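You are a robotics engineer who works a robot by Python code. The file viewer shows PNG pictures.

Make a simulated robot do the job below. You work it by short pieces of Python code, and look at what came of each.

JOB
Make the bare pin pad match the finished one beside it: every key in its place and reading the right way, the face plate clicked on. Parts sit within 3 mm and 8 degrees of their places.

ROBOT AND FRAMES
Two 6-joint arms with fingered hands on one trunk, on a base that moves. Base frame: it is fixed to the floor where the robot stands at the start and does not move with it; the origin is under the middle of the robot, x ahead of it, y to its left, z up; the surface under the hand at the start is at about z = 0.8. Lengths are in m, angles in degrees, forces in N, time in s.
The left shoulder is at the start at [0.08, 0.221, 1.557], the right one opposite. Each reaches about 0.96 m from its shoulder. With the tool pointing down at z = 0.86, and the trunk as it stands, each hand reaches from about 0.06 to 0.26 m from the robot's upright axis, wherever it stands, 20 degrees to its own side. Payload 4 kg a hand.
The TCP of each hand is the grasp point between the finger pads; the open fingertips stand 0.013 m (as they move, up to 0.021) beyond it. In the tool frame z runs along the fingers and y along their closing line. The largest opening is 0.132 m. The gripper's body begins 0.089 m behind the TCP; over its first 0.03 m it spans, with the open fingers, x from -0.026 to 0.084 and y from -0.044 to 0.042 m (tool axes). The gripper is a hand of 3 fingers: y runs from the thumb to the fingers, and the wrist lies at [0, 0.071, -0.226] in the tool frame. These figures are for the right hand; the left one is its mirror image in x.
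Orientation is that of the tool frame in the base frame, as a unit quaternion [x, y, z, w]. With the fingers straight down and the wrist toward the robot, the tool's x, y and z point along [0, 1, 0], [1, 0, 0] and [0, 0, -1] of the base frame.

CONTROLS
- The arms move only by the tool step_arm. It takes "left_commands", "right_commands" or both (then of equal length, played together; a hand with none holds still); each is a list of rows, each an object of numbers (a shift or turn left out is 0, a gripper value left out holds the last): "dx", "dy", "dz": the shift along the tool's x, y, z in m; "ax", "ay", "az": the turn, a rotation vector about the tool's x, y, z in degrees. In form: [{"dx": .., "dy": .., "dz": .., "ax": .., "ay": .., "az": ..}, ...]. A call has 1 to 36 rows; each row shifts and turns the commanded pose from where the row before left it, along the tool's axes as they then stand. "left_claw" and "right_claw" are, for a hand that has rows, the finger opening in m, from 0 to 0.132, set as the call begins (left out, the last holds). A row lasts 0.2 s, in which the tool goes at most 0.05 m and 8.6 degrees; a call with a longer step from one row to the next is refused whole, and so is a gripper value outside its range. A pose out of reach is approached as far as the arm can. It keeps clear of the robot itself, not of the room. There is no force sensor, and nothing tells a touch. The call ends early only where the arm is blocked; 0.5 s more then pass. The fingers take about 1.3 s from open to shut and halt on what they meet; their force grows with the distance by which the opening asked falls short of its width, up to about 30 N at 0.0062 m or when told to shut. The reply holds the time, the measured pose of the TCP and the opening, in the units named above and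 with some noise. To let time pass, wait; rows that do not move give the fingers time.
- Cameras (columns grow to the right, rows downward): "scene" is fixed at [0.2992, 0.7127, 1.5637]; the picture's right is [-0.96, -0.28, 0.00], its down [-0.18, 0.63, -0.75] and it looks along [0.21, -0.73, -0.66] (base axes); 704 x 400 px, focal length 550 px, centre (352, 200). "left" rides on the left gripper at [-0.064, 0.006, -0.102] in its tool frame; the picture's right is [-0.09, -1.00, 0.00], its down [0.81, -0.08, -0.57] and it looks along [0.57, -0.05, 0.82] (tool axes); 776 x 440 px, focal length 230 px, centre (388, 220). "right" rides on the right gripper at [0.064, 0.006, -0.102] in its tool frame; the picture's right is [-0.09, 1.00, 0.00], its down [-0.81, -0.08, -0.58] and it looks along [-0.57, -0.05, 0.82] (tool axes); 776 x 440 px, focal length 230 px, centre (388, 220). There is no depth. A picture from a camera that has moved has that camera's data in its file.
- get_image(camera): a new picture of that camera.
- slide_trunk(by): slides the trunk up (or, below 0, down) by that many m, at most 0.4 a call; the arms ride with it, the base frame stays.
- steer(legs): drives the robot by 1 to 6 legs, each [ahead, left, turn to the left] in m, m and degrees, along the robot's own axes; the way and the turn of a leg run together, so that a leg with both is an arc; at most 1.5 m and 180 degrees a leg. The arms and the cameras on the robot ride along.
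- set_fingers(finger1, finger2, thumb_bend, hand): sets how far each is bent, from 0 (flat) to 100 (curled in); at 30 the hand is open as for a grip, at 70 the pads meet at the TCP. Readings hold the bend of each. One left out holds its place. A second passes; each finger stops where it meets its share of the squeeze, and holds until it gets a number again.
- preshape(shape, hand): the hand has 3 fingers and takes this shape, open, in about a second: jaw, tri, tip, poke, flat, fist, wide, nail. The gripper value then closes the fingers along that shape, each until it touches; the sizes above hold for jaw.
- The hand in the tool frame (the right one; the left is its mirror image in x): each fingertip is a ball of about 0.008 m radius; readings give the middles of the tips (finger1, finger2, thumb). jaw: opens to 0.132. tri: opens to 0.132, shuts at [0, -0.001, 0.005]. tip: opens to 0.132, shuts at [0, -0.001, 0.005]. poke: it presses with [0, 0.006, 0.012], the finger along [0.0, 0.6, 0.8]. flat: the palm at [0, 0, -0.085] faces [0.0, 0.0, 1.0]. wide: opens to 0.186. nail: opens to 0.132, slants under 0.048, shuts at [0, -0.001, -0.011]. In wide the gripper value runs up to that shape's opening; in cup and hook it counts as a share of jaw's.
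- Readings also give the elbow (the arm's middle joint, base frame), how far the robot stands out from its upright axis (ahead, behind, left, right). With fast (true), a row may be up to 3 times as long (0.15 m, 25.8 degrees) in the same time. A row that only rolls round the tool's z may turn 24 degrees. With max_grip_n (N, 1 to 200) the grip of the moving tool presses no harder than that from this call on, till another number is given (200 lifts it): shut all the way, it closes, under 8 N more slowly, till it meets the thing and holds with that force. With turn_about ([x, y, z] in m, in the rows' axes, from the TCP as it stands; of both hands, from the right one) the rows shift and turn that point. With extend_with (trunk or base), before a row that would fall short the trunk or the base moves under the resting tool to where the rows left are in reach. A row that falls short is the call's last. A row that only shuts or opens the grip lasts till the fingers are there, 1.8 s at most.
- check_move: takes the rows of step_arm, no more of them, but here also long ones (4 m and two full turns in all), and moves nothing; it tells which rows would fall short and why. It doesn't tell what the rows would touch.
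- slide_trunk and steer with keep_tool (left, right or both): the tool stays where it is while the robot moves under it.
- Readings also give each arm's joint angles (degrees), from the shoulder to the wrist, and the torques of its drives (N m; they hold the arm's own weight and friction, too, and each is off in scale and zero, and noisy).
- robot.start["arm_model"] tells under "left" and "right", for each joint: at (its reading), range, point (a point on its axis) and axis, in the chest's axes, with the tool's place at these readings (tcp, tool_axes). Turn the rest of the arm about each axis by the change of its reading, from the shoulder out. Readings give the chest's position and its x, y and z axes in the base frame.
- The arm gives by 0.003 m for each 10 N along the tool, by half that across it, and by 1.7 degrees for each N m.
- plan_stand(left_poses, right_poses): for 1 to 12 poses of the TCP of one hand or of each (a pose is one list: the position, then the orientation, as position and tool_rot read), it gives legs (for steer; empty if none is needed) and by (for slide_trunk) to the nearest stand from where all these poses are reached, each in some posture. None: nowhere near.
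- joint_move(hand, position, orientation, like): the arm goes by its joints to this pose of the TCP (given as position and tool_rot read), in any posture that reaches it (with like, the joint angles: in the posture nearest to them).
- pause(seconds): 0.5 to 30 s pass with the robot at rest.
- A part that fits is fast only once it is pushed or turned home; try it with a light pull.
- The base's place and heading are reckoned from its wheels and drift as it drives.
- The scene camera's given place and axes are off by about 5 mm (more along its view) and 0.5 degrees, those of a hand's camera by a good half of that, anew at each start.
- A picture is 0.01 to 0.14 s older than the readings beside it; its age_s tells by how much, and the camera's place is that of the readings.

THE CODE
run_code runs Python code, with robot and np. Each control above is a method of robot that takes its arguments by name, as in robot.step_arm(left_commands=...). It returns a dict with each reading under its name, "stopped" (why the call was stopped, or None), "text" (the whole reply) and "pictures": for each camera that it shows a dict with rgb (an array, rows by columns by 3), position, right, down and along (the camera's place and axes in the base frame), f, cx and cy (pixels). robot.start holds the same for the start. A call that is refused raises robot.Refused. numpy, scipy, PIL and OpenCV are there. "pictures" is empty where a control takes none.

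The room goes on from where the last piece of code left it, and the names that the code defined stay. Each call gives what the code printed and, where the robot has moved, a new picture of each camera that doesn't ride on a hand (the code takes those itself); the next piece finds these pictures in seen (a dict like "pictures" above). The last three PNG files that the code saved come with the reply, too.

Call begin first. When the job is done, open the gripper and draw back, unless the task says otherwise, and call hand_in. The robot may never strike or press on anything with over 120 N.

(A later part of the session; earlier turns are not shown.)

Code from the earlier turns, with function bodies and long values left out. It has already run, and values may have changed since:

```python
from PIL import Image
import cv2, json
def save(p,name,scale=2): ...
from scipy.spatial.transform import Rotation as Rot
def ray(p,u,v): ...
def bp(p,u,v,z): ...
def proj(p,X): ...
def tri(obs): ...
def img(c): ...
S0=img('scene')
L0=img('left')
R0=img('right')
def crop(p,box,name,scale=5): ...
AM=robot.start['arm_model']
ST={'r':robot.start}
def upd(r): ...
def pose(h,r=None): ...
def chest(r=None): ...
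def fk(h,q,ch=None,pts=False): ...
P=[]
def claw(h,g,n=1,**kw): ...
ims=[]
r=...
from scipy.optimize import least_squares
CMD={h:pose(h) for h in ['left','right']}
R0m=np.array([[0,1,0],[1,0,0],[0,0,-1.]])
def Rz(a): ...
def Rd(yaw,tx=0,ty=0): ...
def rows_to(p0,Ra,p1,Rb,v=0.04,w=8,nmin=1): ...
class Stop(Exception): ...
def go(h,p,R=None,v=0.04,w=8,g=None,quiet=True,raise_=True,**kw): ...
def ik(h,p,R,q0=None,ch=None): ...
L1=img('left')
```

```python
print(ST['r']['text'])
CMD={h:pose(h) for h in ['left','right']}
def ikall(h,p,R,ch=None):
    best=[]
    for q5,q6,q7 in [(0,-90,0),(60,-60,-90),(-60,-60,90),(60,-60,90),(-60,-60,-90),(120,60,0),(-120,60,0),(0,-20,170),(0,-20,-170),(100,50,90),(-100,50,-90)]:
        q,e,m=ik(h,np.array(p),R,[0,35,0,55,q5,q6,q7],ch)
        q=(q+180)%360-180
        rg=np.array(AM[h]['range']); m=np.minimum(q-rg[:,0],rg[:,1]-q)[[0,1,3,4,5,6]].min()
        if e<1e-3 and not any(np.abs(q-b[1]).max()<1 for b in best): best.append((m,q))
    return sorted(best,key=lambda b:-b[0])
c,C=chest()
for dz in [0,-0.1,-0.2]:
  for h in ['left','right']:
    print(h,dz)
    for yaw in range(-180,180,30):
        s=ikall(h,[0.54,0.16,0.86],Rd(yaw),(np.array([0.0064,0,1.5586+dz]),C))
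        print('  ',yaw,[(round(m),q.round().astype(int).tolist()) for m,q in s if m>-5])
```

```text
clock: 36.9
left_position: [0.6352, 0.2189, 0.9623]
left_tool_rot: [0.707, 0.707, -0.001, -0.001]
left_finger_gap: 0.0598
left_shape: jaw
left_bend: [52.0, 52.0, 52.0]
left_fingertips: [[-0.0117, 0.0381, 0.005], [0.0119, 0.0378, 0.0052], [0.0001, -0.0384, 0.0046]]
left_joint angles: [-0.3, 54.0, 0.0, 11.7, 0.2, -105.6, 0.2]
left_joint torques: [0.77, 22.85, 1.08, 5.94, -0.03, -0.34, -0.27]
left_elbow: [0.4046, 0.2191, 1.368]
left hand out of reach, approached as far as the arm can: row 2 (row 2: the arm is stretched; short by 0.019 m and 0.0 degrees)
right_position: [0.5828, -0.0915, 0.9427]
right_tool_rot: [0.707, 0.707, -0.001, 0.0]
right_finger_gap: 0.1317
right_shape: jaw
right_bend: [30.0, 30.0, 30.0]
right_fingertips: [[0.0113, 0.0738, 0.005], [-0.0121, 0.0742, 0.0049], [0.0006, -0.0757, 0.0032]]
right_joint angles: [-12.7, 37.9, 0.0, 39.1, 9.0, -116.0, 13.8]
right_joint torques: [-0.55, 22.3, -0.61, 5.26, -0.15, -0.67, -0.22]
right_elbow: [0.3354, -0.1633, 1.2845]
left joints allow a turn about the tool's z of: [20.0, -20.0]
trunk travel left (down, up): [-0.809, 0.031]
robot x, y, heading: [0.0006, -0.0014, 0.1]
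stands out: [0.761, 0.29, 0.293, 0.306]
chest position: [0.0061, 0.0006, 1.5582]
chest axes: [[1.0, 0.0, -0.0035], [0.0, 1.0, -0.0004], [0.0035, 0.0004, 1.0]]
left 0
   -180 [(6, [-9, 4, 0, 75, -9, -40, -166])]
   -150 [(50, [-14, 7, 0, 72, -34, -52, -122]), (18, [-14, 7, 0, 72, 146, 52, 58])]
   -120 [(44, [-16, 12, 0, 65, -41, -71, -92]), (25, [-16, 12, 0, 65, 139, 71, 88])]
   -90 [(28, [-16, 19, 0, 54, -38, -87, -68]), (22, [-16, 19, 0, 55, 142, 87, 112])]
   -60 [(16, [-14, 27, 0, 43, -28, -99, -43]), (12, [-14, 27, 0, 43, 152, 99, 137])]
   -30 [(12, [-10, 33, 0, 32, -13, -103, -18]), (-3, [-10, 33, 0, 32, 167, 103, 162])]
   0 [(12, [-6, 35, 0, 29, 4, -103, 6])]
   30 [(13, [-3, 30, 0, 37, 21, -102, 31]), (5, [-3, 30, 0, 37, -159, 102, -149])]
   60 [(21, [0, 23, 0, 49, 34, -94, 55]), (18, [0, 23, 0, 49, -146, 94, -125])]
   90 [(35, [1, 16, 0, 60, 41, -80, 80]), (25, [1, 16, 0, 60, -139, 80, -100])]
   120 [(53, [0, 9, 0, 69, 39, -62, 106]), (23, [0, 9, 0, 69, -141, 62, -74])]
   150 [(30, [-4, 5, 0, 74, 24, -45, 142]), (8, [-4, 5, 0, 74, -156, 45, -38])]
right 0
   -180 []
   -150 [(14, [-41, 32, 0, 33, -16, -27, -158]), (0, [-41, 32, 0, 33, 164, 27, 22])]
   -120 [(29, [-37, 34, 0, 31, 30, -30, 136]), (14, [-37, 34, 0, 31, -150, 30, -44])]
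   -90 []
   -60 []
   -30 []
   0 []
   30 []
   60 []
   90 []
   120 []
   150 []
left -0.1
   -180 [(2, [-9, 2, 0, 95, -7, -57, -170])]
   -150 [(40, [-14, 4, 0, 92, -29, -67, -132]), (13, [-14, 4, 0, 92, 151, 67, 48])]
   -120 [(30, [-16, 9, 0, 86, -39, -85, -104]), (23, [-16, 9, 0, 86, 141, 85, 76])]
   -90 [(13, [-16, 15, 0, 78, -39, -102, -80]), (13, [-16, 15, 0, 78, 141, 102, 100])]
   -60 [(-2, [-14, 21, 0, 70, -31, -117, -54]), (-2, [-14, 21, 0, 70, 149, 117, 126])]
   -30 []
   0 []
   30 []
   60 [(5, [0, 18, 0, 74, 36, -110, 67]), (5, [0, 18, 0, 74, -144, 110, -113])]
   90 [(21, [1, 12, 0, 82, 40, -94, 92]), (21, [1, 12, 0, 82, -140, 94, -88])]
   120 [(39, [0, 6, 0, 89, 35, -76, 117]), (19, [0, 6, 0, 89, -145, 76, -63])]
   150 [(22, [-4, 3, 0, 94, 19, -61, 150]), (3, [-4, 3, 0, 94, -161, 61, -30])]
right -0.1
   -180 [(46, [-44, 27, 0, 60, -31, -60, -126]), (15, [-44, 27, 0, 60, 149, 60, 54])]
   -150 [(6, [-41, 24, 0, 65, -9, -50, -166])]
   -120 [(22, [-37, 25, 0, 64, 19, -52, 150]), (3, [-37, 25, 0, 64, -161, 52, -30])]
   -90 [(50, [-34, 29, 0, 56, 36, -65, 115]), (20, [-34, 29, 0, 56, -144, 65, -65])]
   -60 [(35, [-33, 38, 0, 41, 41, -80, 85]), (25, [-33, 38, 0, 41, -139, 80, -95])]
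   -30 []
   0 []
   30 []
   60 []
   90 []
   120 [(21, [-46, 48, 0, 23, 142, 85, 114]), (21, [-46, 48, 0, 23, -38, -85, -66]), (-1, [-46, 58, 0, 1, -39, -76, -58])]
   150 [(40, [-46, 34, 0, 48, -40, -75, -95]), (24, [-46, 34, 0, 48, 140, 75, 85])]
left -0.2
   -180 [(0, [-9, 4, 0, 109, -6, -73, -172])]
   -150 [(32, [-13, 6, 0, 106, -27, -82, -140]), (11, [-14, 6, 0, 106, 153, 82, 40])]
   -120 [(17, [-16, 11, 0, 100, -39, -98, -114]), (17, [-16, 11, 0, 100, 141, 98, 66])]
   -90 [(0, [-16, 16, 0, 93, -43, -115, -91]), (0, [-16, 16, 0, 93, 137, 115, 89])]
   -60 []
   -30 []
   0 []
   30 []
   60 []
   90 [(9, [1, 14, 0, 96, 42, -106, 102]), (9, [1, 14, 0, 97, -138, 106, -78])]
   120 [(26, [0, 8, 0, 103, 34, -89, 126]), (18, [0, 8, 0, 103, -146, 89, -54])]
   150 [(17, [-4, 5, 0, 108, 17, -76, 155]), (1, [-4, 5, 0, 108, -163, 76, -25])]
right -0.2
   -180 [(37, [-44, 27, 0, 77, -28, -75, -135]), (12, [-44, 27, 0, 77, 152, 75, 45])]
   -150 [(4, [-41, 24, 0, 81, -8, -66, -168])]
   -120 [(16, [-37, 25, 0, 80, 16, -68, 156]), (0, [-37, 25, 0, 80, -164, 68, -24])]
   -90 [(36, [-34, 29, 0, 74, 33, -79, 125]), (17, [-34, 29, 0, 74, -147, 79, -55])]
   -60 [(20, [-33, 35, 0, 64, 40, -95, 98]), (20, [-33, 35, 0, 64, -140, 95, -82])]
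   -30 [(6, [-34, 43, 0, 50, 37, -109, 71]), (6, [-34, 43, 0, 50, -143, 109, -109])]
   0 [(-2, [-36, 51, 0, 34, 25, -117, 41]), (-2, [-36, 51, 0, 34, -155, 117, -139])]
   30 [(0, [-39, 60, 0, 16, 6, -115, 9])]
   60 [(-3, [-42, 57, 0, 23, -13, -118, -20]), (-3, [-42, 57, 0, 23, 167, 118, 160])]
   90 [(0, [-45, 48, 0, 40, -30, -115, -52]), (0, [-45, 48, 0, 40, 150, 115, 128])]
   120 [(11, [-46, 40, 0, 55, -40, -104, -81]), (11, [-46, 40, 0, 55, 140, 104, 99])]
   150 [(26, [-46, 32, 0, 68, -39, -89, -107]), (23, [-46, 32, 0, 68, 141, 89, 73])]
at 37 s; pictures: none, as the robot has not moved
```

```python
def chk(h,p,R,start=None):
    p0,Ra=start or CMD[h]
    rows=rows_to(p0,Ra,np.array(p,float),R,0.04,8)
    return robot.check_move(**{h+'_commands':rows[:36]})
r=chk('right',[0.50,-0.12,0.96],Rd(80)); print(r)
r=chk('left',[0.58,0.2,0.96],Rd(-100)); print(r)
r=chk('left',[0.58,0.2,0.96],Rd(80)); print(r)
```

```text
{'stopped': None, 'text': 'right hand would fall short: row 1, 2, 3, 4, 5, 6, 7, 8, 9, 10, 11 (row 1: joint 5 at its end (1 is at the shoulder); short by 0.008 m and 6.0 degrees; another posture of the arm reaches the last pose; with extend_with the robot looks for a place from which the rows are in reach)\nright fingertips at the last pose, as now bent (base frame): [[0.501, -0.046, 0.956], [0.524, -0.05, 0.956], [0.487, -0.195, 0.957]]', 'right hand would fall short': 'row 1, 2, 3, 4, 5, 6, 7, 8, 9, 10, 11 (row 1: joint 5 at its end (1 is at the shoulder); short by 0.008 m and 6.0 degrees; another posture of the arm reaches the last pose; with extend_with the robot looks for a place from which the rows are in reach)', 'right fingertips at the last pose, as now bent (base frame)': [[0.501, -0.046, 0.956], [0.524, -0.05, 0.956], [0.487, -0.195, 0.957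]], 'pictures': {}}
{'stopped': None, 'text': 'every row is in reach\nleft fingertips at the last pose, as now bent (base frame): [[0.558, 0.163, 0.957], [0.582, 0.159, 0.957], [0.583, 0.237, 0.958]]', 'every row is in reach': '', 'left fingertips at the last pose, as now bent (base frame)': [[0.558, 0.163, 0.957], [0.582, 0.159, 0.957], [0.583, 0.237, 0.958]], 'pictures': {}}
{'stopped': None, 'text': 'every row is in reach\nleft fingertips at the last pose, as now bent (base frame): [[0.595, 0.234, 0.957], [0.571, 0.238, 0.957], [0.57, 0.16, 0.958]]', 'every row is in reach': '', 'left fingertips at the last pose, as now bent (base frame)': [[0.595, 0.234, 0.957], [0.571, 0.238, 0.957], [0.57, 0.16, 0.958]], 'pictures': {}}
at 37 s; pictures: scene
```

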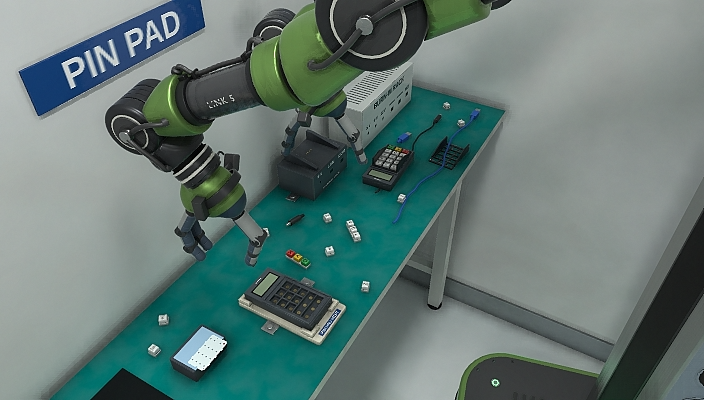

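```python
def go(h,p=None,R=None,v=0.04,w=8,g=None,quiet=True,check=True,**kw):
    p0,Ra=CMD[h]; p=p0 if p is None else np.array(p,float); R=Ra if R is None else R
    rows=rows_to(p0,Ra,p,R,v,w)
    for i in range(0,len(rows),36):
        a={h+'_commands':rows[i:i+36]}
        if check:
            c=robot.check_move(**a)
            if 'every row is in reach' not in c['text']: raise Stop('CHECK '+c['text'])
        if g is not None: a[h+'_claw']=g
        r=upd(robot.step_arm(**a,**kw))
        if r['stopped'] or 'out of reach' in r['text']:
            CMD[h]=pose(h); print(r['text'])
            raise Stop(str(r['stopped']))
    CMD[h]=(p,R)
    pm,Rm=pose(h)
    e=(pm-p)*1000; er=np.degrees(Rot.from_matrix(Rm@R.T).as_rotvec())
    if not quiet or np.abs(e).max()>3 or np.abs(er).max()>1.5: print(h,'at',pm,'err mm',e.round(1),'deg',er.round(2),'q',r[h+'_joint angles'],'gap',r[h+'_finger_gap'])
    return r
def yawof(R): return np.degrees(np.arctan2(R[1,1],R[0,1]))
go('right',[0.585,-0.085,0.935],Rd(20),g=0.05,quiet=False)
go('right',[0.56,-0.10,0.95],Rd(80),quiet=False)
go('right',[0.46,-0.15,0.95],Rd(110),quiet=False)
go('left',[0.58,0.2,0.96],Rd(-100),quiet=False)
go('left',[0.60,0.15,0.88],Rd(-104),quiet=False)
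L1=img('left'); save(L1,'a.png');R1=img('right'); save(R1,'b.png')
```

```text
right at [ 0.5858 -0.0864  0.9363] err mm [ 0.8 -1.4  1.3] deg [ 0.19 -0.13  0.11] q [-15.6, 39.8, 0.0, 34.7, -3.1, -114.1, -4.8] gap 0.0496
right at [ 0.5588 -0.1017  0.9515] err mm [-1.2 -1.7  1.5] deg [-0.12 -0.1   0.24] q [-21.3, 22.9, 0.0, 65.6, -35.5, -108.0, -64.2] gap 0.0492
right at [ 0.4581 -0.1498  0.9496] err mm [-1.9  0.2 -0.4] deg [ 0.07  0.25 -0.08] q [-21.4, -0.8, 0.0, 96.3, -40.1, -95.2, -92.4] gap 0.0492
left at [0.5766 0.1978 0.961 ] err mm [-3.4 -2.2  1. ] deg [-0.15 -0.45  0.02] q [-10.8, 17.0, 0.0, 76.0, -40.0, -92.5, -90.9] gap 0.0597
left at [0.5985 0.1489 0.8817] err mm [-1.5 -1.1  1.7] deg [ 0.01  0.11 -0.01] q [-15.7, 25.7, 0.0, 49.4, -40.8, -79.8, -78.8] gap 0.0597
at 48 s; pictures: scene, a.png, b.png
```

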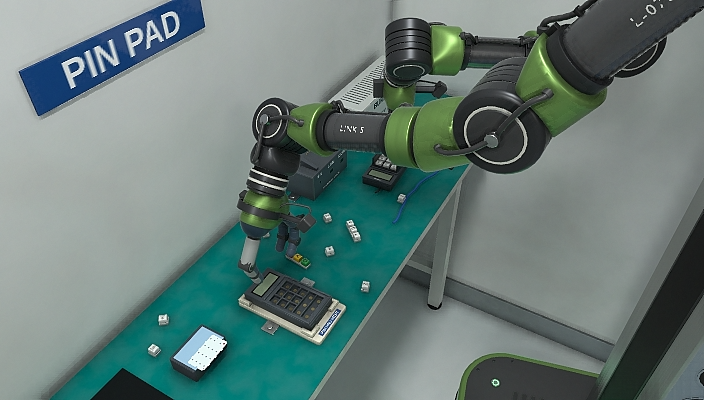

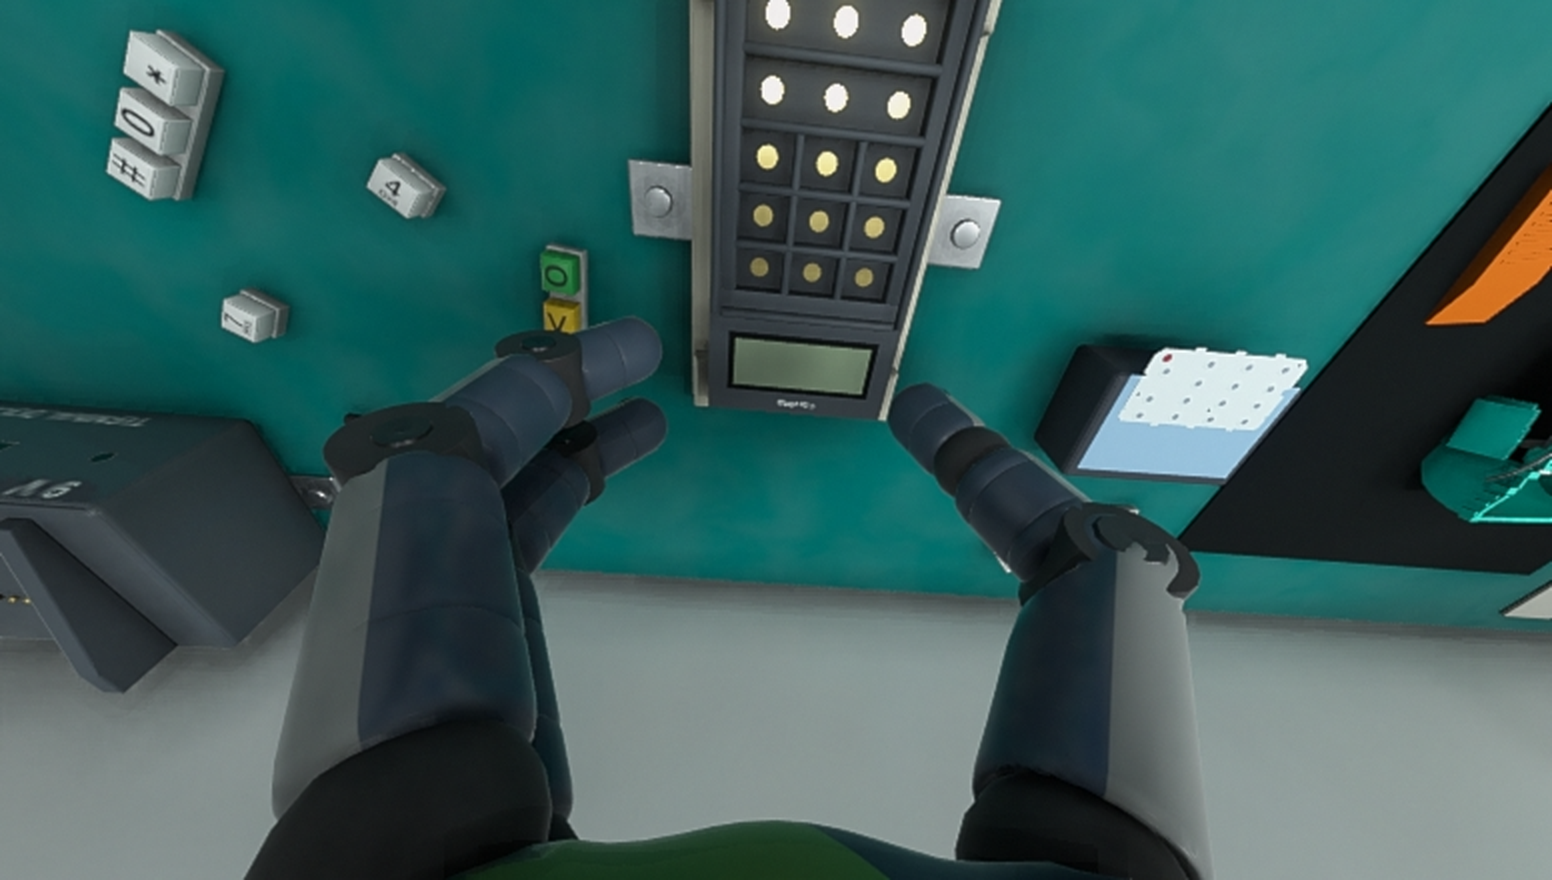

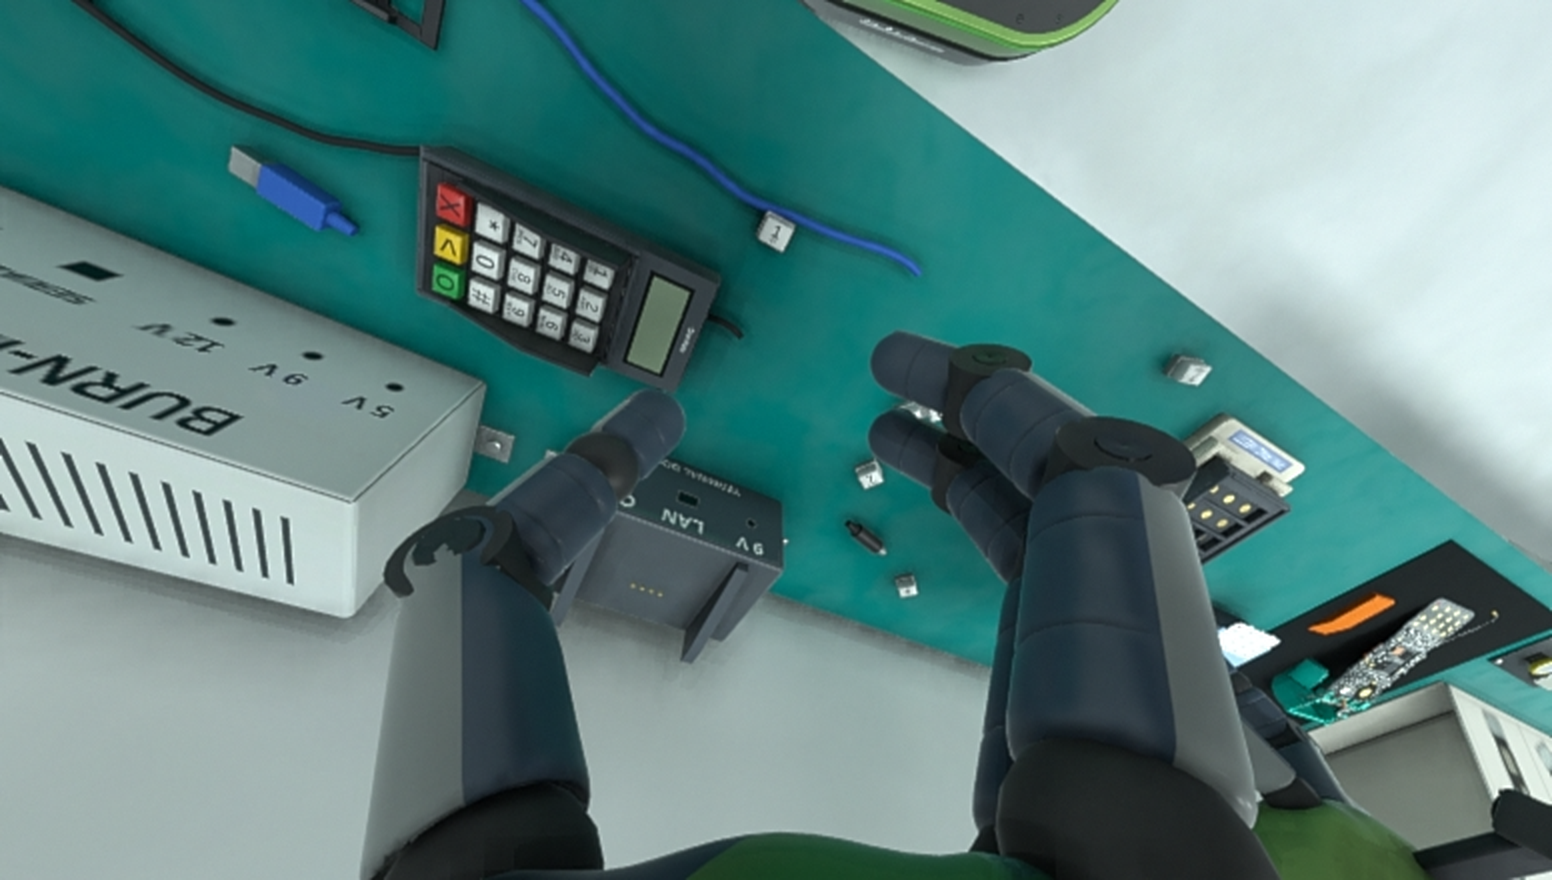

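```python
print('rack top',tri([(S0,362.1,111.1),(R1,353/2,499/2),(R0,778/2,697/2)]))
print('rack bot',bp(R1,485/2,381/2,0.8),bp(R0,777/2,555/2,0.8))
print('dock top front',tri([(R1,782/2,566/2),(R0,851/2,335/2),(S0,628/2,362/2)]))
print('dock bottom',bp(R1,781/2,501/2,0.8),bp(R0,838/2,291/2,0.8))
print('wall/back edge',[bp(L1,u/2,v/2,0.8) for u,v in [(540,570),(1000,598),(1500,631)]],[bp(L0,u/2,v/2,0.8) for u,v in [(519,10),(513,380)]])
print('front edge',[bp(R1,u/2,v/2,0.8) for u,v in [(805,2),(1400,462)]])
go('right',[0.45,-0.28,0.95],Rd(80))
go('right',[0.48,-0.29,0.895],Rd(76),quiet=False)
R2=img('right'); save(R2,'a.png')
go('right',[0.42,-0.35,0.895],Rd(76),quiet=False)
R3=img('right'); save(R3,'b.png')
go('right',[0.43,-0.49,0.885],Rd(76),quiet=False)
R4=img('right'); save(R4,'c.png')
```

```text
rack top (array([ 0.5655, -0.3042,  0.9102]), [array([0.7971, 0.3807]), array([-1.0165,  1.8081]), array([ 0.731 , -0.5705])])
rack bot [ 0.5671 -0.3055  0.8   ] [ 0.5636 -0.3087  0.8   ]
dock top front (array([ 0.6146, -0.1041,  0.8596]), [array([ 0.7758, -1.8839]), array([ 0.8038, -1.0434]), array([-0.2799, -1.2557])])
dock bottom [ 0.6176 -0.1042  0.8   ] [ 0.6148 -0.1049  0.8   ]
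wall/back edge [array([ 0.7367, -0.0163,  0.8   ]), array([0.8073, 0.266 , 0.8   ]), array([0.8975, 0.6155, 0.8   ])] [array([0.7742, 0.1262, 0.8   ]), array([0.8213, 0.3214, 0.8   ])]
front edge [array([ 0.3546, -0.1643,  0.8   ]), array([0.4751, 0.304 , 0.8   ])]
right at [ 0.482  -0.2888  0.895 ] err mm [2.  1.2 0. ] deg [ 0.01  0.11 -0.01] q [0.0, 6.2, 0.0, 79.4, -38.8, -95.3, -76.3] gap 0.0492
right at [ 0.4194 -0.3506  0.8969] err mm [-0.6 -0.6  1.9] deg [ 0.01  0.11 -0.01] q [9.9, -2.8, 0.0, 89.8, -39.8, -90.3, -84.9] gap 0.0492
right at [ 0.4299 -0.4929  0.8883] err mm [-0.1 -2.9  3.3] deg [ 0.11 -0.01 -0.01] q [29.2, 6.5, 0.0, 77.6, -39.7, -75.7, -97.9] gap 0.0492
at 55 s; pictures: scene, a.png, b.png, c.png
```

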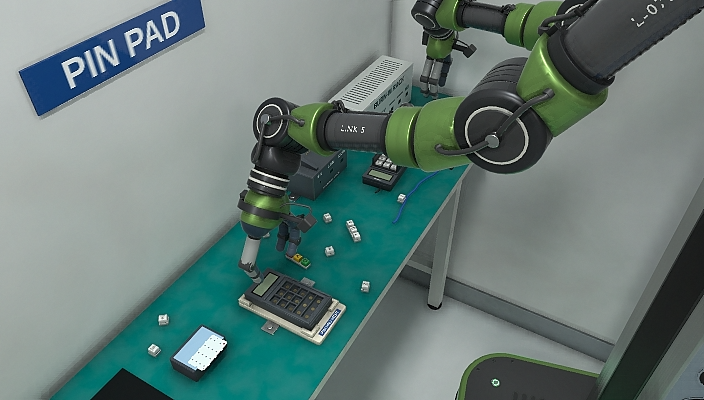

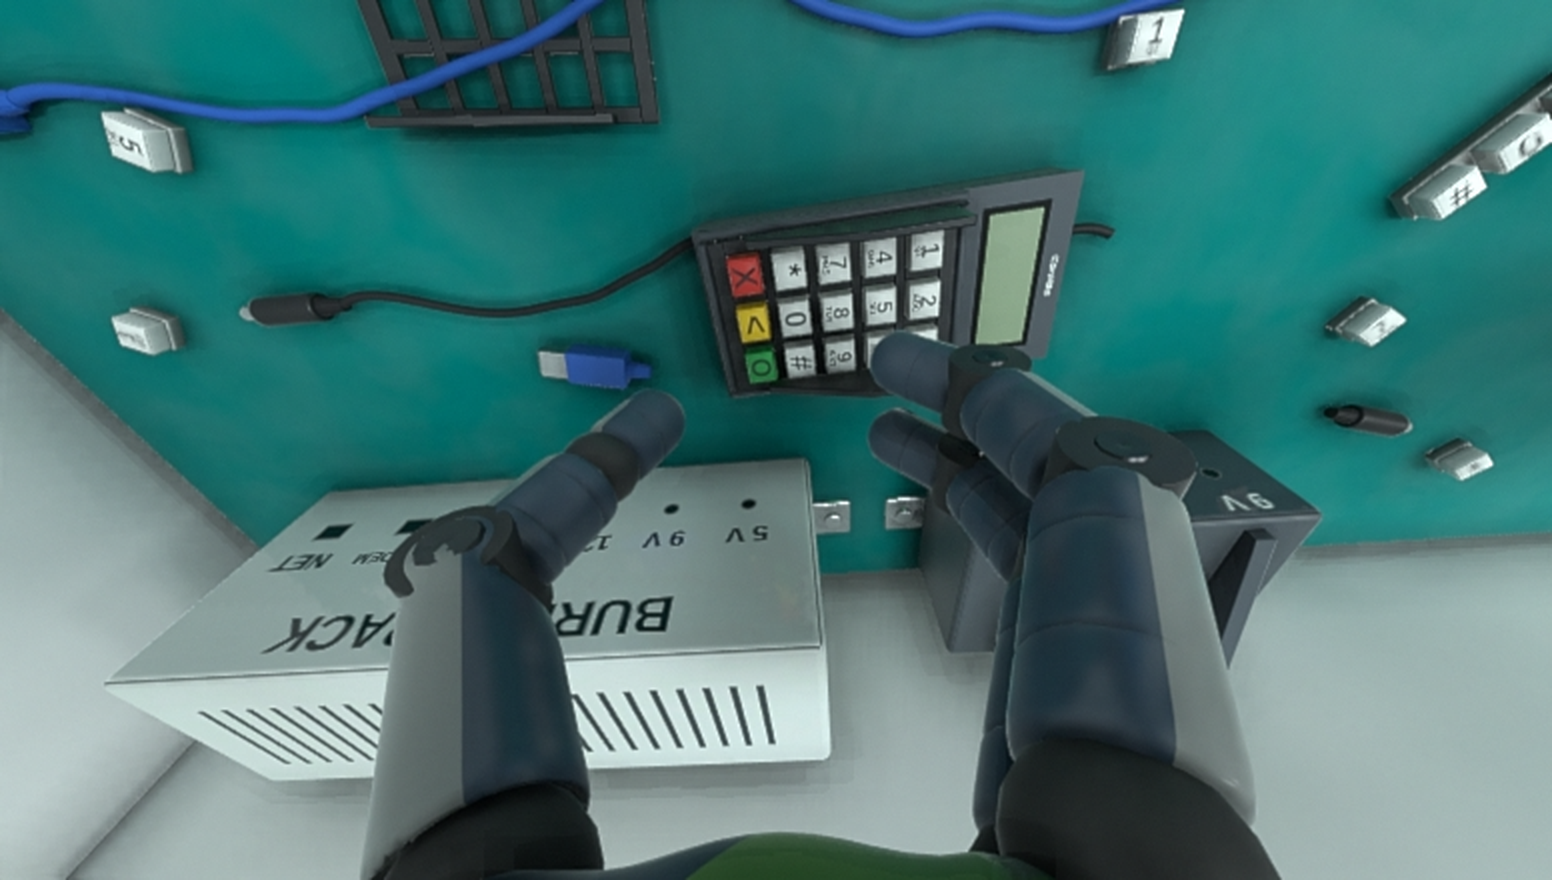

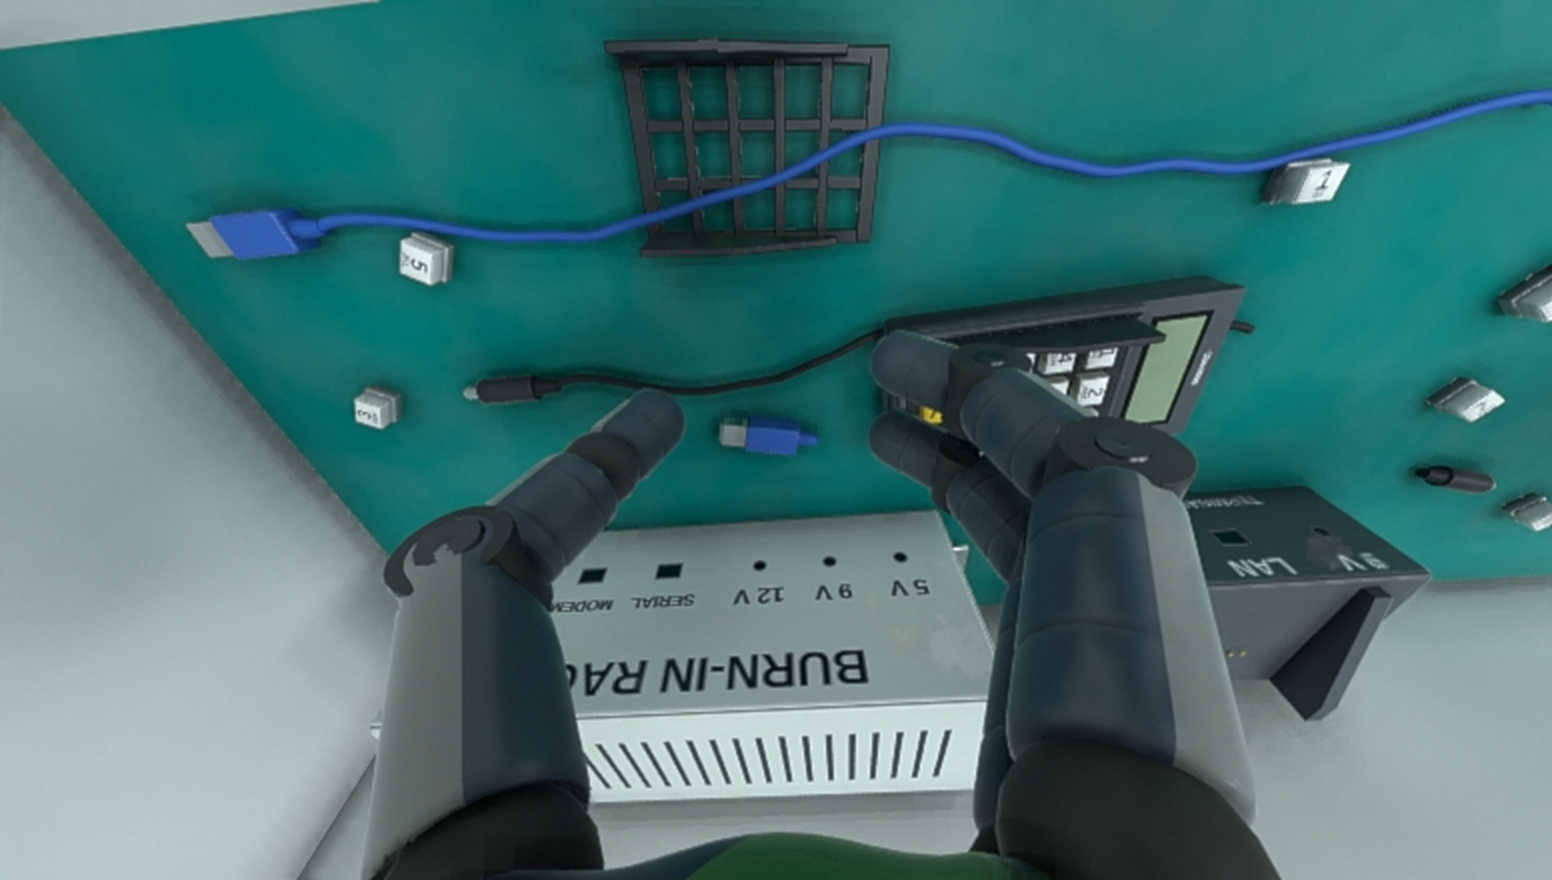

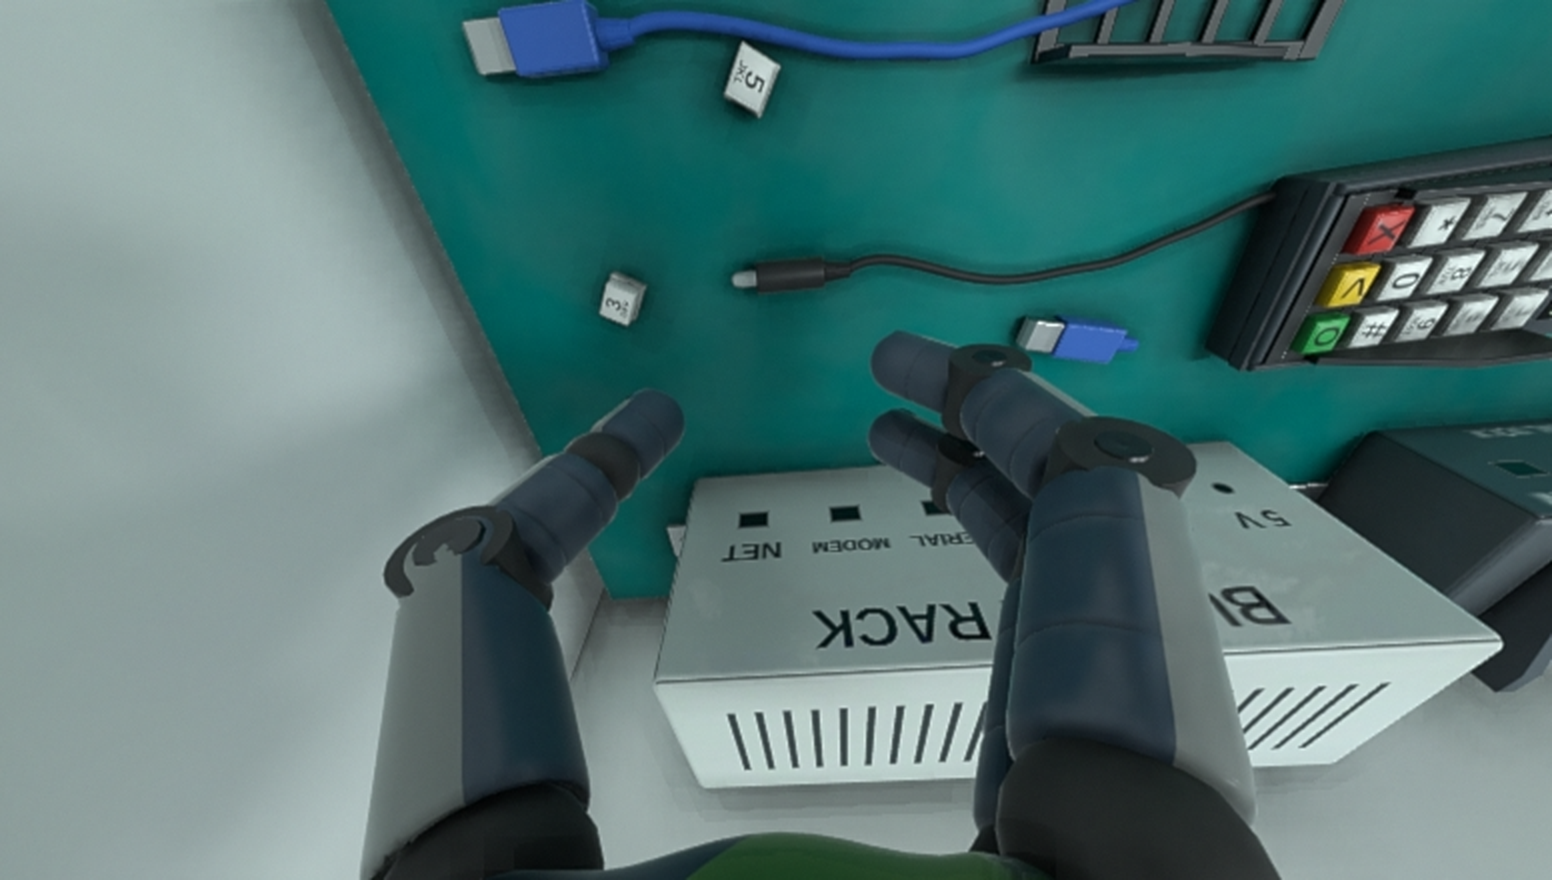

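```python
def ortho(p,c,z,size=0.05,N=500,head=0,grid=0.01,rgb=None):
    "top view; picture up = heading head"
    sx,sy=(size,size) if np.isscalar(size) else size
    res=sx/N; Ny=int(round(sy/res))
    up=np.array([np.cos(np.radians(head)),np.sin(np.radians(head)),0]); rt=np.array([up[1],-up[0],0])
    a,b=np.meshgrid((np.arange(N)-N/2+0.5)*res,-(np.arange(Ny)-Ny/2+0.5)*res)
    X=np.array([c[0],c[1],z])+a[...,None]*rt+b[...,None]*up
    uv=(proj(p,X)-0.5).astype(np.float32)
    o=cv2.remap(p['rgb'] if rgb is None else rgb,uv[...,0],uv[...,1],cv2.INTER_CUBIC)
    if grid:
        for k in range(-30,31):
            x=int(round(N/2+k*grid/res)); y=int(round(Ny/2+k*grid/res)); L=14 if k==0 else 7
            cv2.line(o,(x,0),(x,L),(255,255,0),1);cv2.line(o,(0,y),(L,y),(255,255,0),1)
        cv2.drawMarker(o,(N//2,Ny//2),(255,0,255),cv2.MARKER_CROSS,10,1)
    return o
def show(ims,name,cols=None):
    cols=cols or len(ims); H=max(i.shape[0] for i in ims); W=max(i.shape[1] for i in ims)
    out=np.zeros((H*((len(ims)+cols-1)//cols),W*cols,3),np.uint8)
    for k,i in enumerate(ims): out[k//cols*H:k//cols*H+i.shape[0],k%cols*W:k%cols*W+i.shape[1]]=i
    Image.fromarray(out).save(name)
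def gam(o,g=0.6): return (255*(o/255.)**g).astype(np.uint8)
print('fin 0',tri([(R1,485/2,262/2),(R2,794/2,318/2),(R4,1405/2,281/2)]))
print('5',tri([(R3,418/2,264/2),(R2,127/2,143/2),(R4,751/2,79/2)]))
print('3',tri([(R3,370/2,413/2),(R2,134/2,333/2),(R4,618/2,302/2)]))
print('1',tri([(R3,1325/2,181/2),(R2,1156/2,35/2),(R1,775/2,232/2)]))
print('side edge',[bp(R4,u/2,v/2,0.8) for u,v in [(328,2),(540,450),(610,597)]])
show([gam(ortho(p,(0.485,-0.29),0.832,(0.1,0.16),500,80)) for p in (R1,R2,R4)],'a.png')
show([gam(ortho(p,(0.36,-0.345),0.803,(0.11,0.14),600,76)) for p in (R3,S0)],'b.png')
crop(R3,(280,0,470,150),'c.png',7)
```

```text
fin 0 (array([ 0.4822, -0.2827,  0.829 ]), [array([0.7798, 0.7345]), array([-1.1874,  0.1783]), array([ 0.912 , -0.6098])])
5 (array([ 0.3564, -0.4759,  0.814 ]), [array([ 0.1694, -0.6384]), array([-0.1784,  0.6632]), array([-0.0064,  0.0771])])
3 (array([ 0.4027, -0.5488,  0.8132]), [array([ 0.2675, -0.8999]), array([-0.3557,  1.0742]), array([ 0.0416, -0.1121])])
1 (array([ 0.439 , -0.155 ,  0.8156]), [array([ 0.6465, -0.096 ]), array([-1.1862, -2.1154]), array([-0.0539,  1.5113])])
side edge [array([ 0.2963, -0.5901,  0.8   ]), array([ 0.4592, -0.6315,  0.8   ]), array([ 0.5765, -0.661 ,  0.8   ])]
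at 55 s; pictures: a.png, b.png, c.png
```

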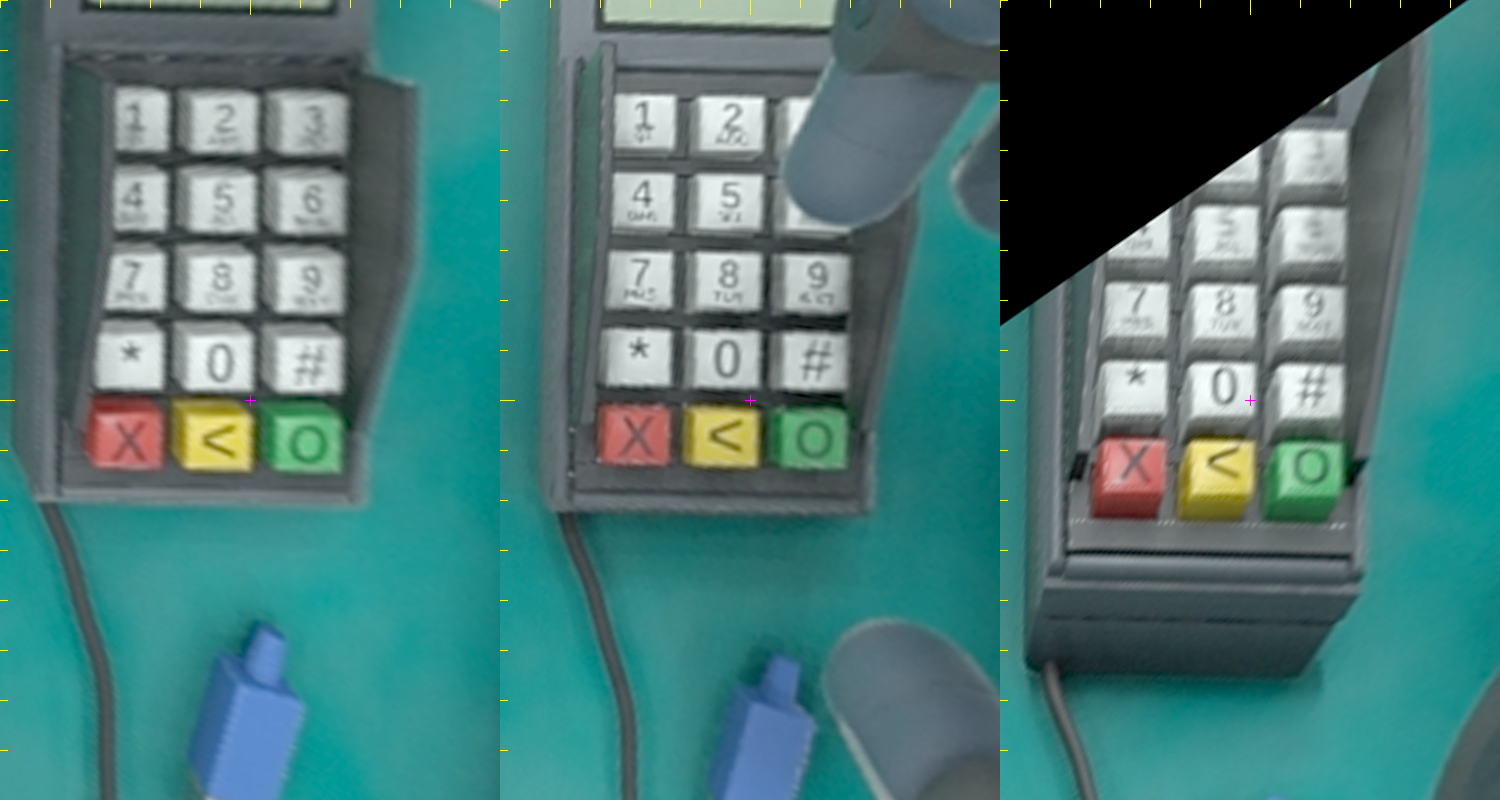

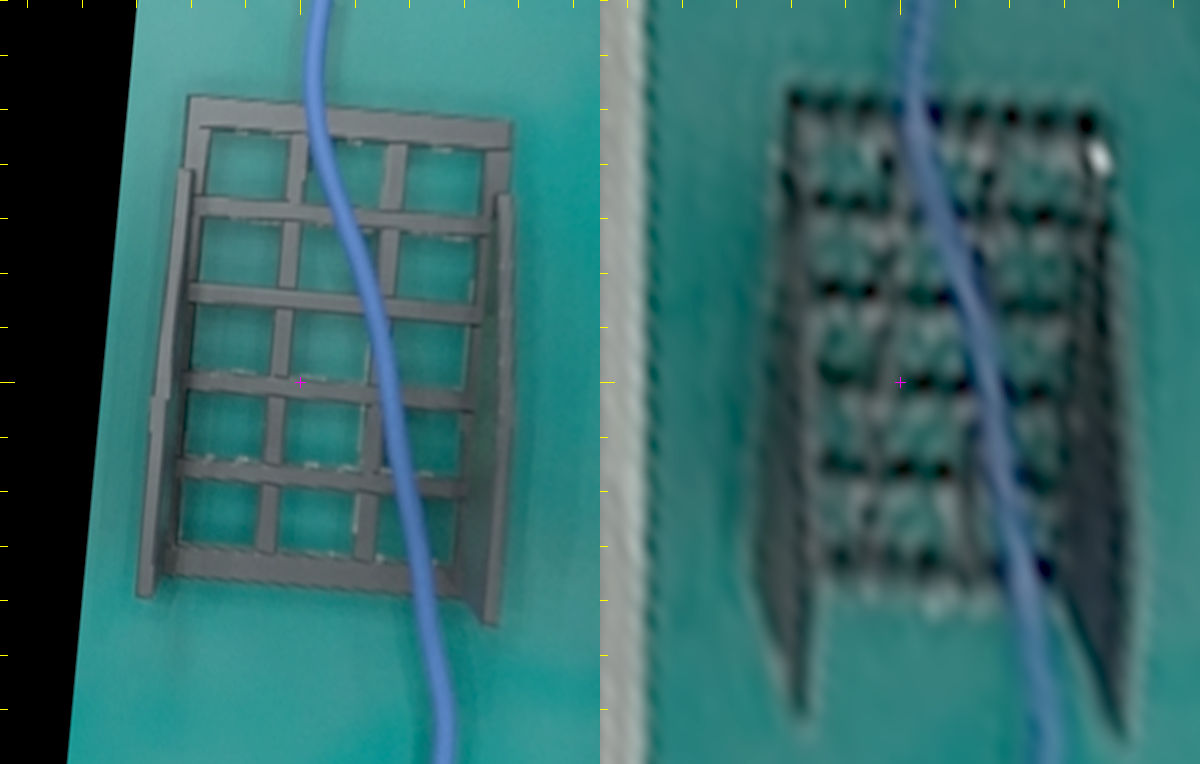

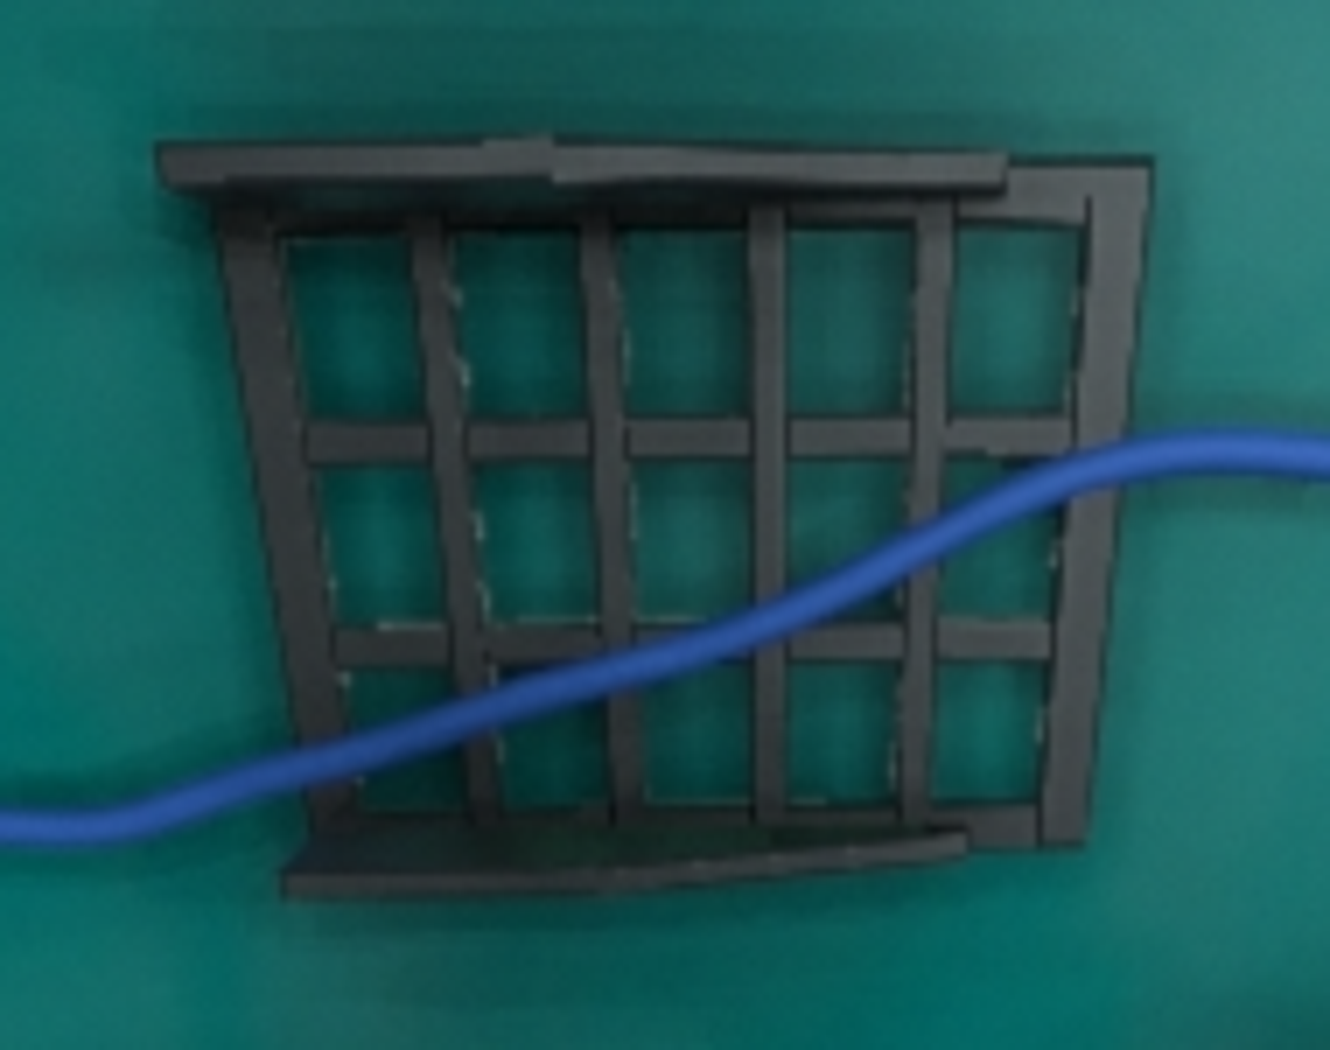

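```python
go('right',[0.40,-0.42,0.95],Rd(76))
print(tri([(L1,864/2,277/2),(L0,904/2,187/2)]),tri([(L1,777/2,13/2),(L0,1056/2,158/2)]),tri([(L1,760/2,267/2),(L0,941/2,104/2)]))
def shot(h):
    r=upd(robot.pause(seconds=0.5)); p=img(h); p['tcp'],p['R']=pose(h); p['cmd']=CMD[h]; p['h']=h; p['q']=r[h+'_joint angles']; p['tips']=np.array(r[h+'_fingertips']); p['gap']=r[h+'_finger_gap']
    return p
CL=[]
for p,yaw in [([0.575,0.155,0.885],-104),([0.56,0.16,0.865],-104),([0.55,0.16,0.93],-104),([0.55,0.19,0.885],-60),([0.55,0.20,0.885],-14),([0.52,0.20,0.885],30),([0.50,0.17,0.885],76),([0.50,0.14,0.885],120),([0.52,0.17,0.87],76)]:
    try:
        go('left',p,Rd(yaw),g=0.07); s=shot('left'); CL.append(s); print(yaw,(s['tcp']-p)*1000,s['q'])
    except Stop as e: print(yaw,e); break
show([s['rgb'] for s in CL],'a.png',2)
```

```text
right at [ 0.4037 -0.4207  0.9525] err mm [ 3.7 -0.7  2.5] deg [-0.1   0.13 -0.01] q [21.3, -3.0, 0.0, 99.3, -39.7, -90.0, -99.5] gap 0.0492
(array([0.5844, 0.1812, 0.8181]), [array([-3.9151,  0.8905]), array([-0.3309,  3.0781])]) (array([0.5109, 0.1613, 0.8153]), [array([-4.2795,  1.0498]), array([-0.9512,  2.7605])]) (array([0.5757, 0.1454, 0.8163]), [array([-3.5221,  0.4485]), array([-0.9552,  3.2594])])
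left at [0.5736 0.1519 0.8848] err mm [-1.4 -3.1 -0.2] deg [ 0.    0.   -0.01] q [-16.1, 20.3, 0.0, 58.3, -40.4, -82.6, -80.9] gap 0.0688
-104 [-1.9 -2.5  0.2] [-16.1, 20.2, 0.0, 58.4, -40.4, -82.6, -80.9]
-104 [-2.9 -2.3 -0.2] [-16.0, 18.6, 0.0, 57.0, -40.7, -80.2, -79.0]
left at [0.5478 0.1548 0.931 ] err mm [-2.2 -5.2  1. ] deg [ 0.    0.   -0.01] q [-16.7, 13.8, 0.0, 75.4, -40.0, -91.1, -87.3] gap 0.0688
-104 [-2.6 -5.1  1.2] [-16.7, 13.8, 0.0, 75.4, -40.0, -91.1, -87.3]
-60 [-2.7 -2.1  1.1] [-10.7, 23.2, 0.0, 54.0, -30.2, -103.7, -49.5]
-14 [-2.9 -2.   2.5] [-4.2, 29.6, 0.0, 43.6, -6.8, -112.7, -10.2]
left at [0.5162 0.1988 0.8865] err mm [-3.8 -1.2  1.5] deg [ 0.26 -0.02 -0.26] q [1.4, 20.5, 0.0, 58.0, 19.3, -113.6, 30.6] gap 0.0688
30 [-3.6 -1.1  1.5] [1.4, 20.5, 0.0, 58.1, 19.4, -113.6, 30.6]
76 [-2.4 -1.2  2. ] [2.2, 9.4, 0.0, 73.7, 38.3, -95.1, 73.1]
left at [0.4967 0.1368 0.8859] err mm [-3.3 -3.2  0.9] deg [0.   0.   0.13] q [-3.2, 0.7, 0.0, 84.2, 36.5, -65.0, 113.4] gap 0.0688
120 [-3.2 -3.2  0.9] [-3.2, 0.7, 0.0, 84.1, 36.6, -65.1, 113.2]
left at [0.5154 0.1684 0.8727] err mm [-4.6 -1.6  2.7] deg [-0.26 -0.2   0.11] q [2.3, 12.9, 0.0, 66.6, 38.3, -91.9, 70.7] gap 0.0688
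76 [-4.5 -1.8  2.6] [2.2, 12.9, 0.0, 66.5, 38.2, -91.9, 70.7]
at 74 s; pictures: scene
```

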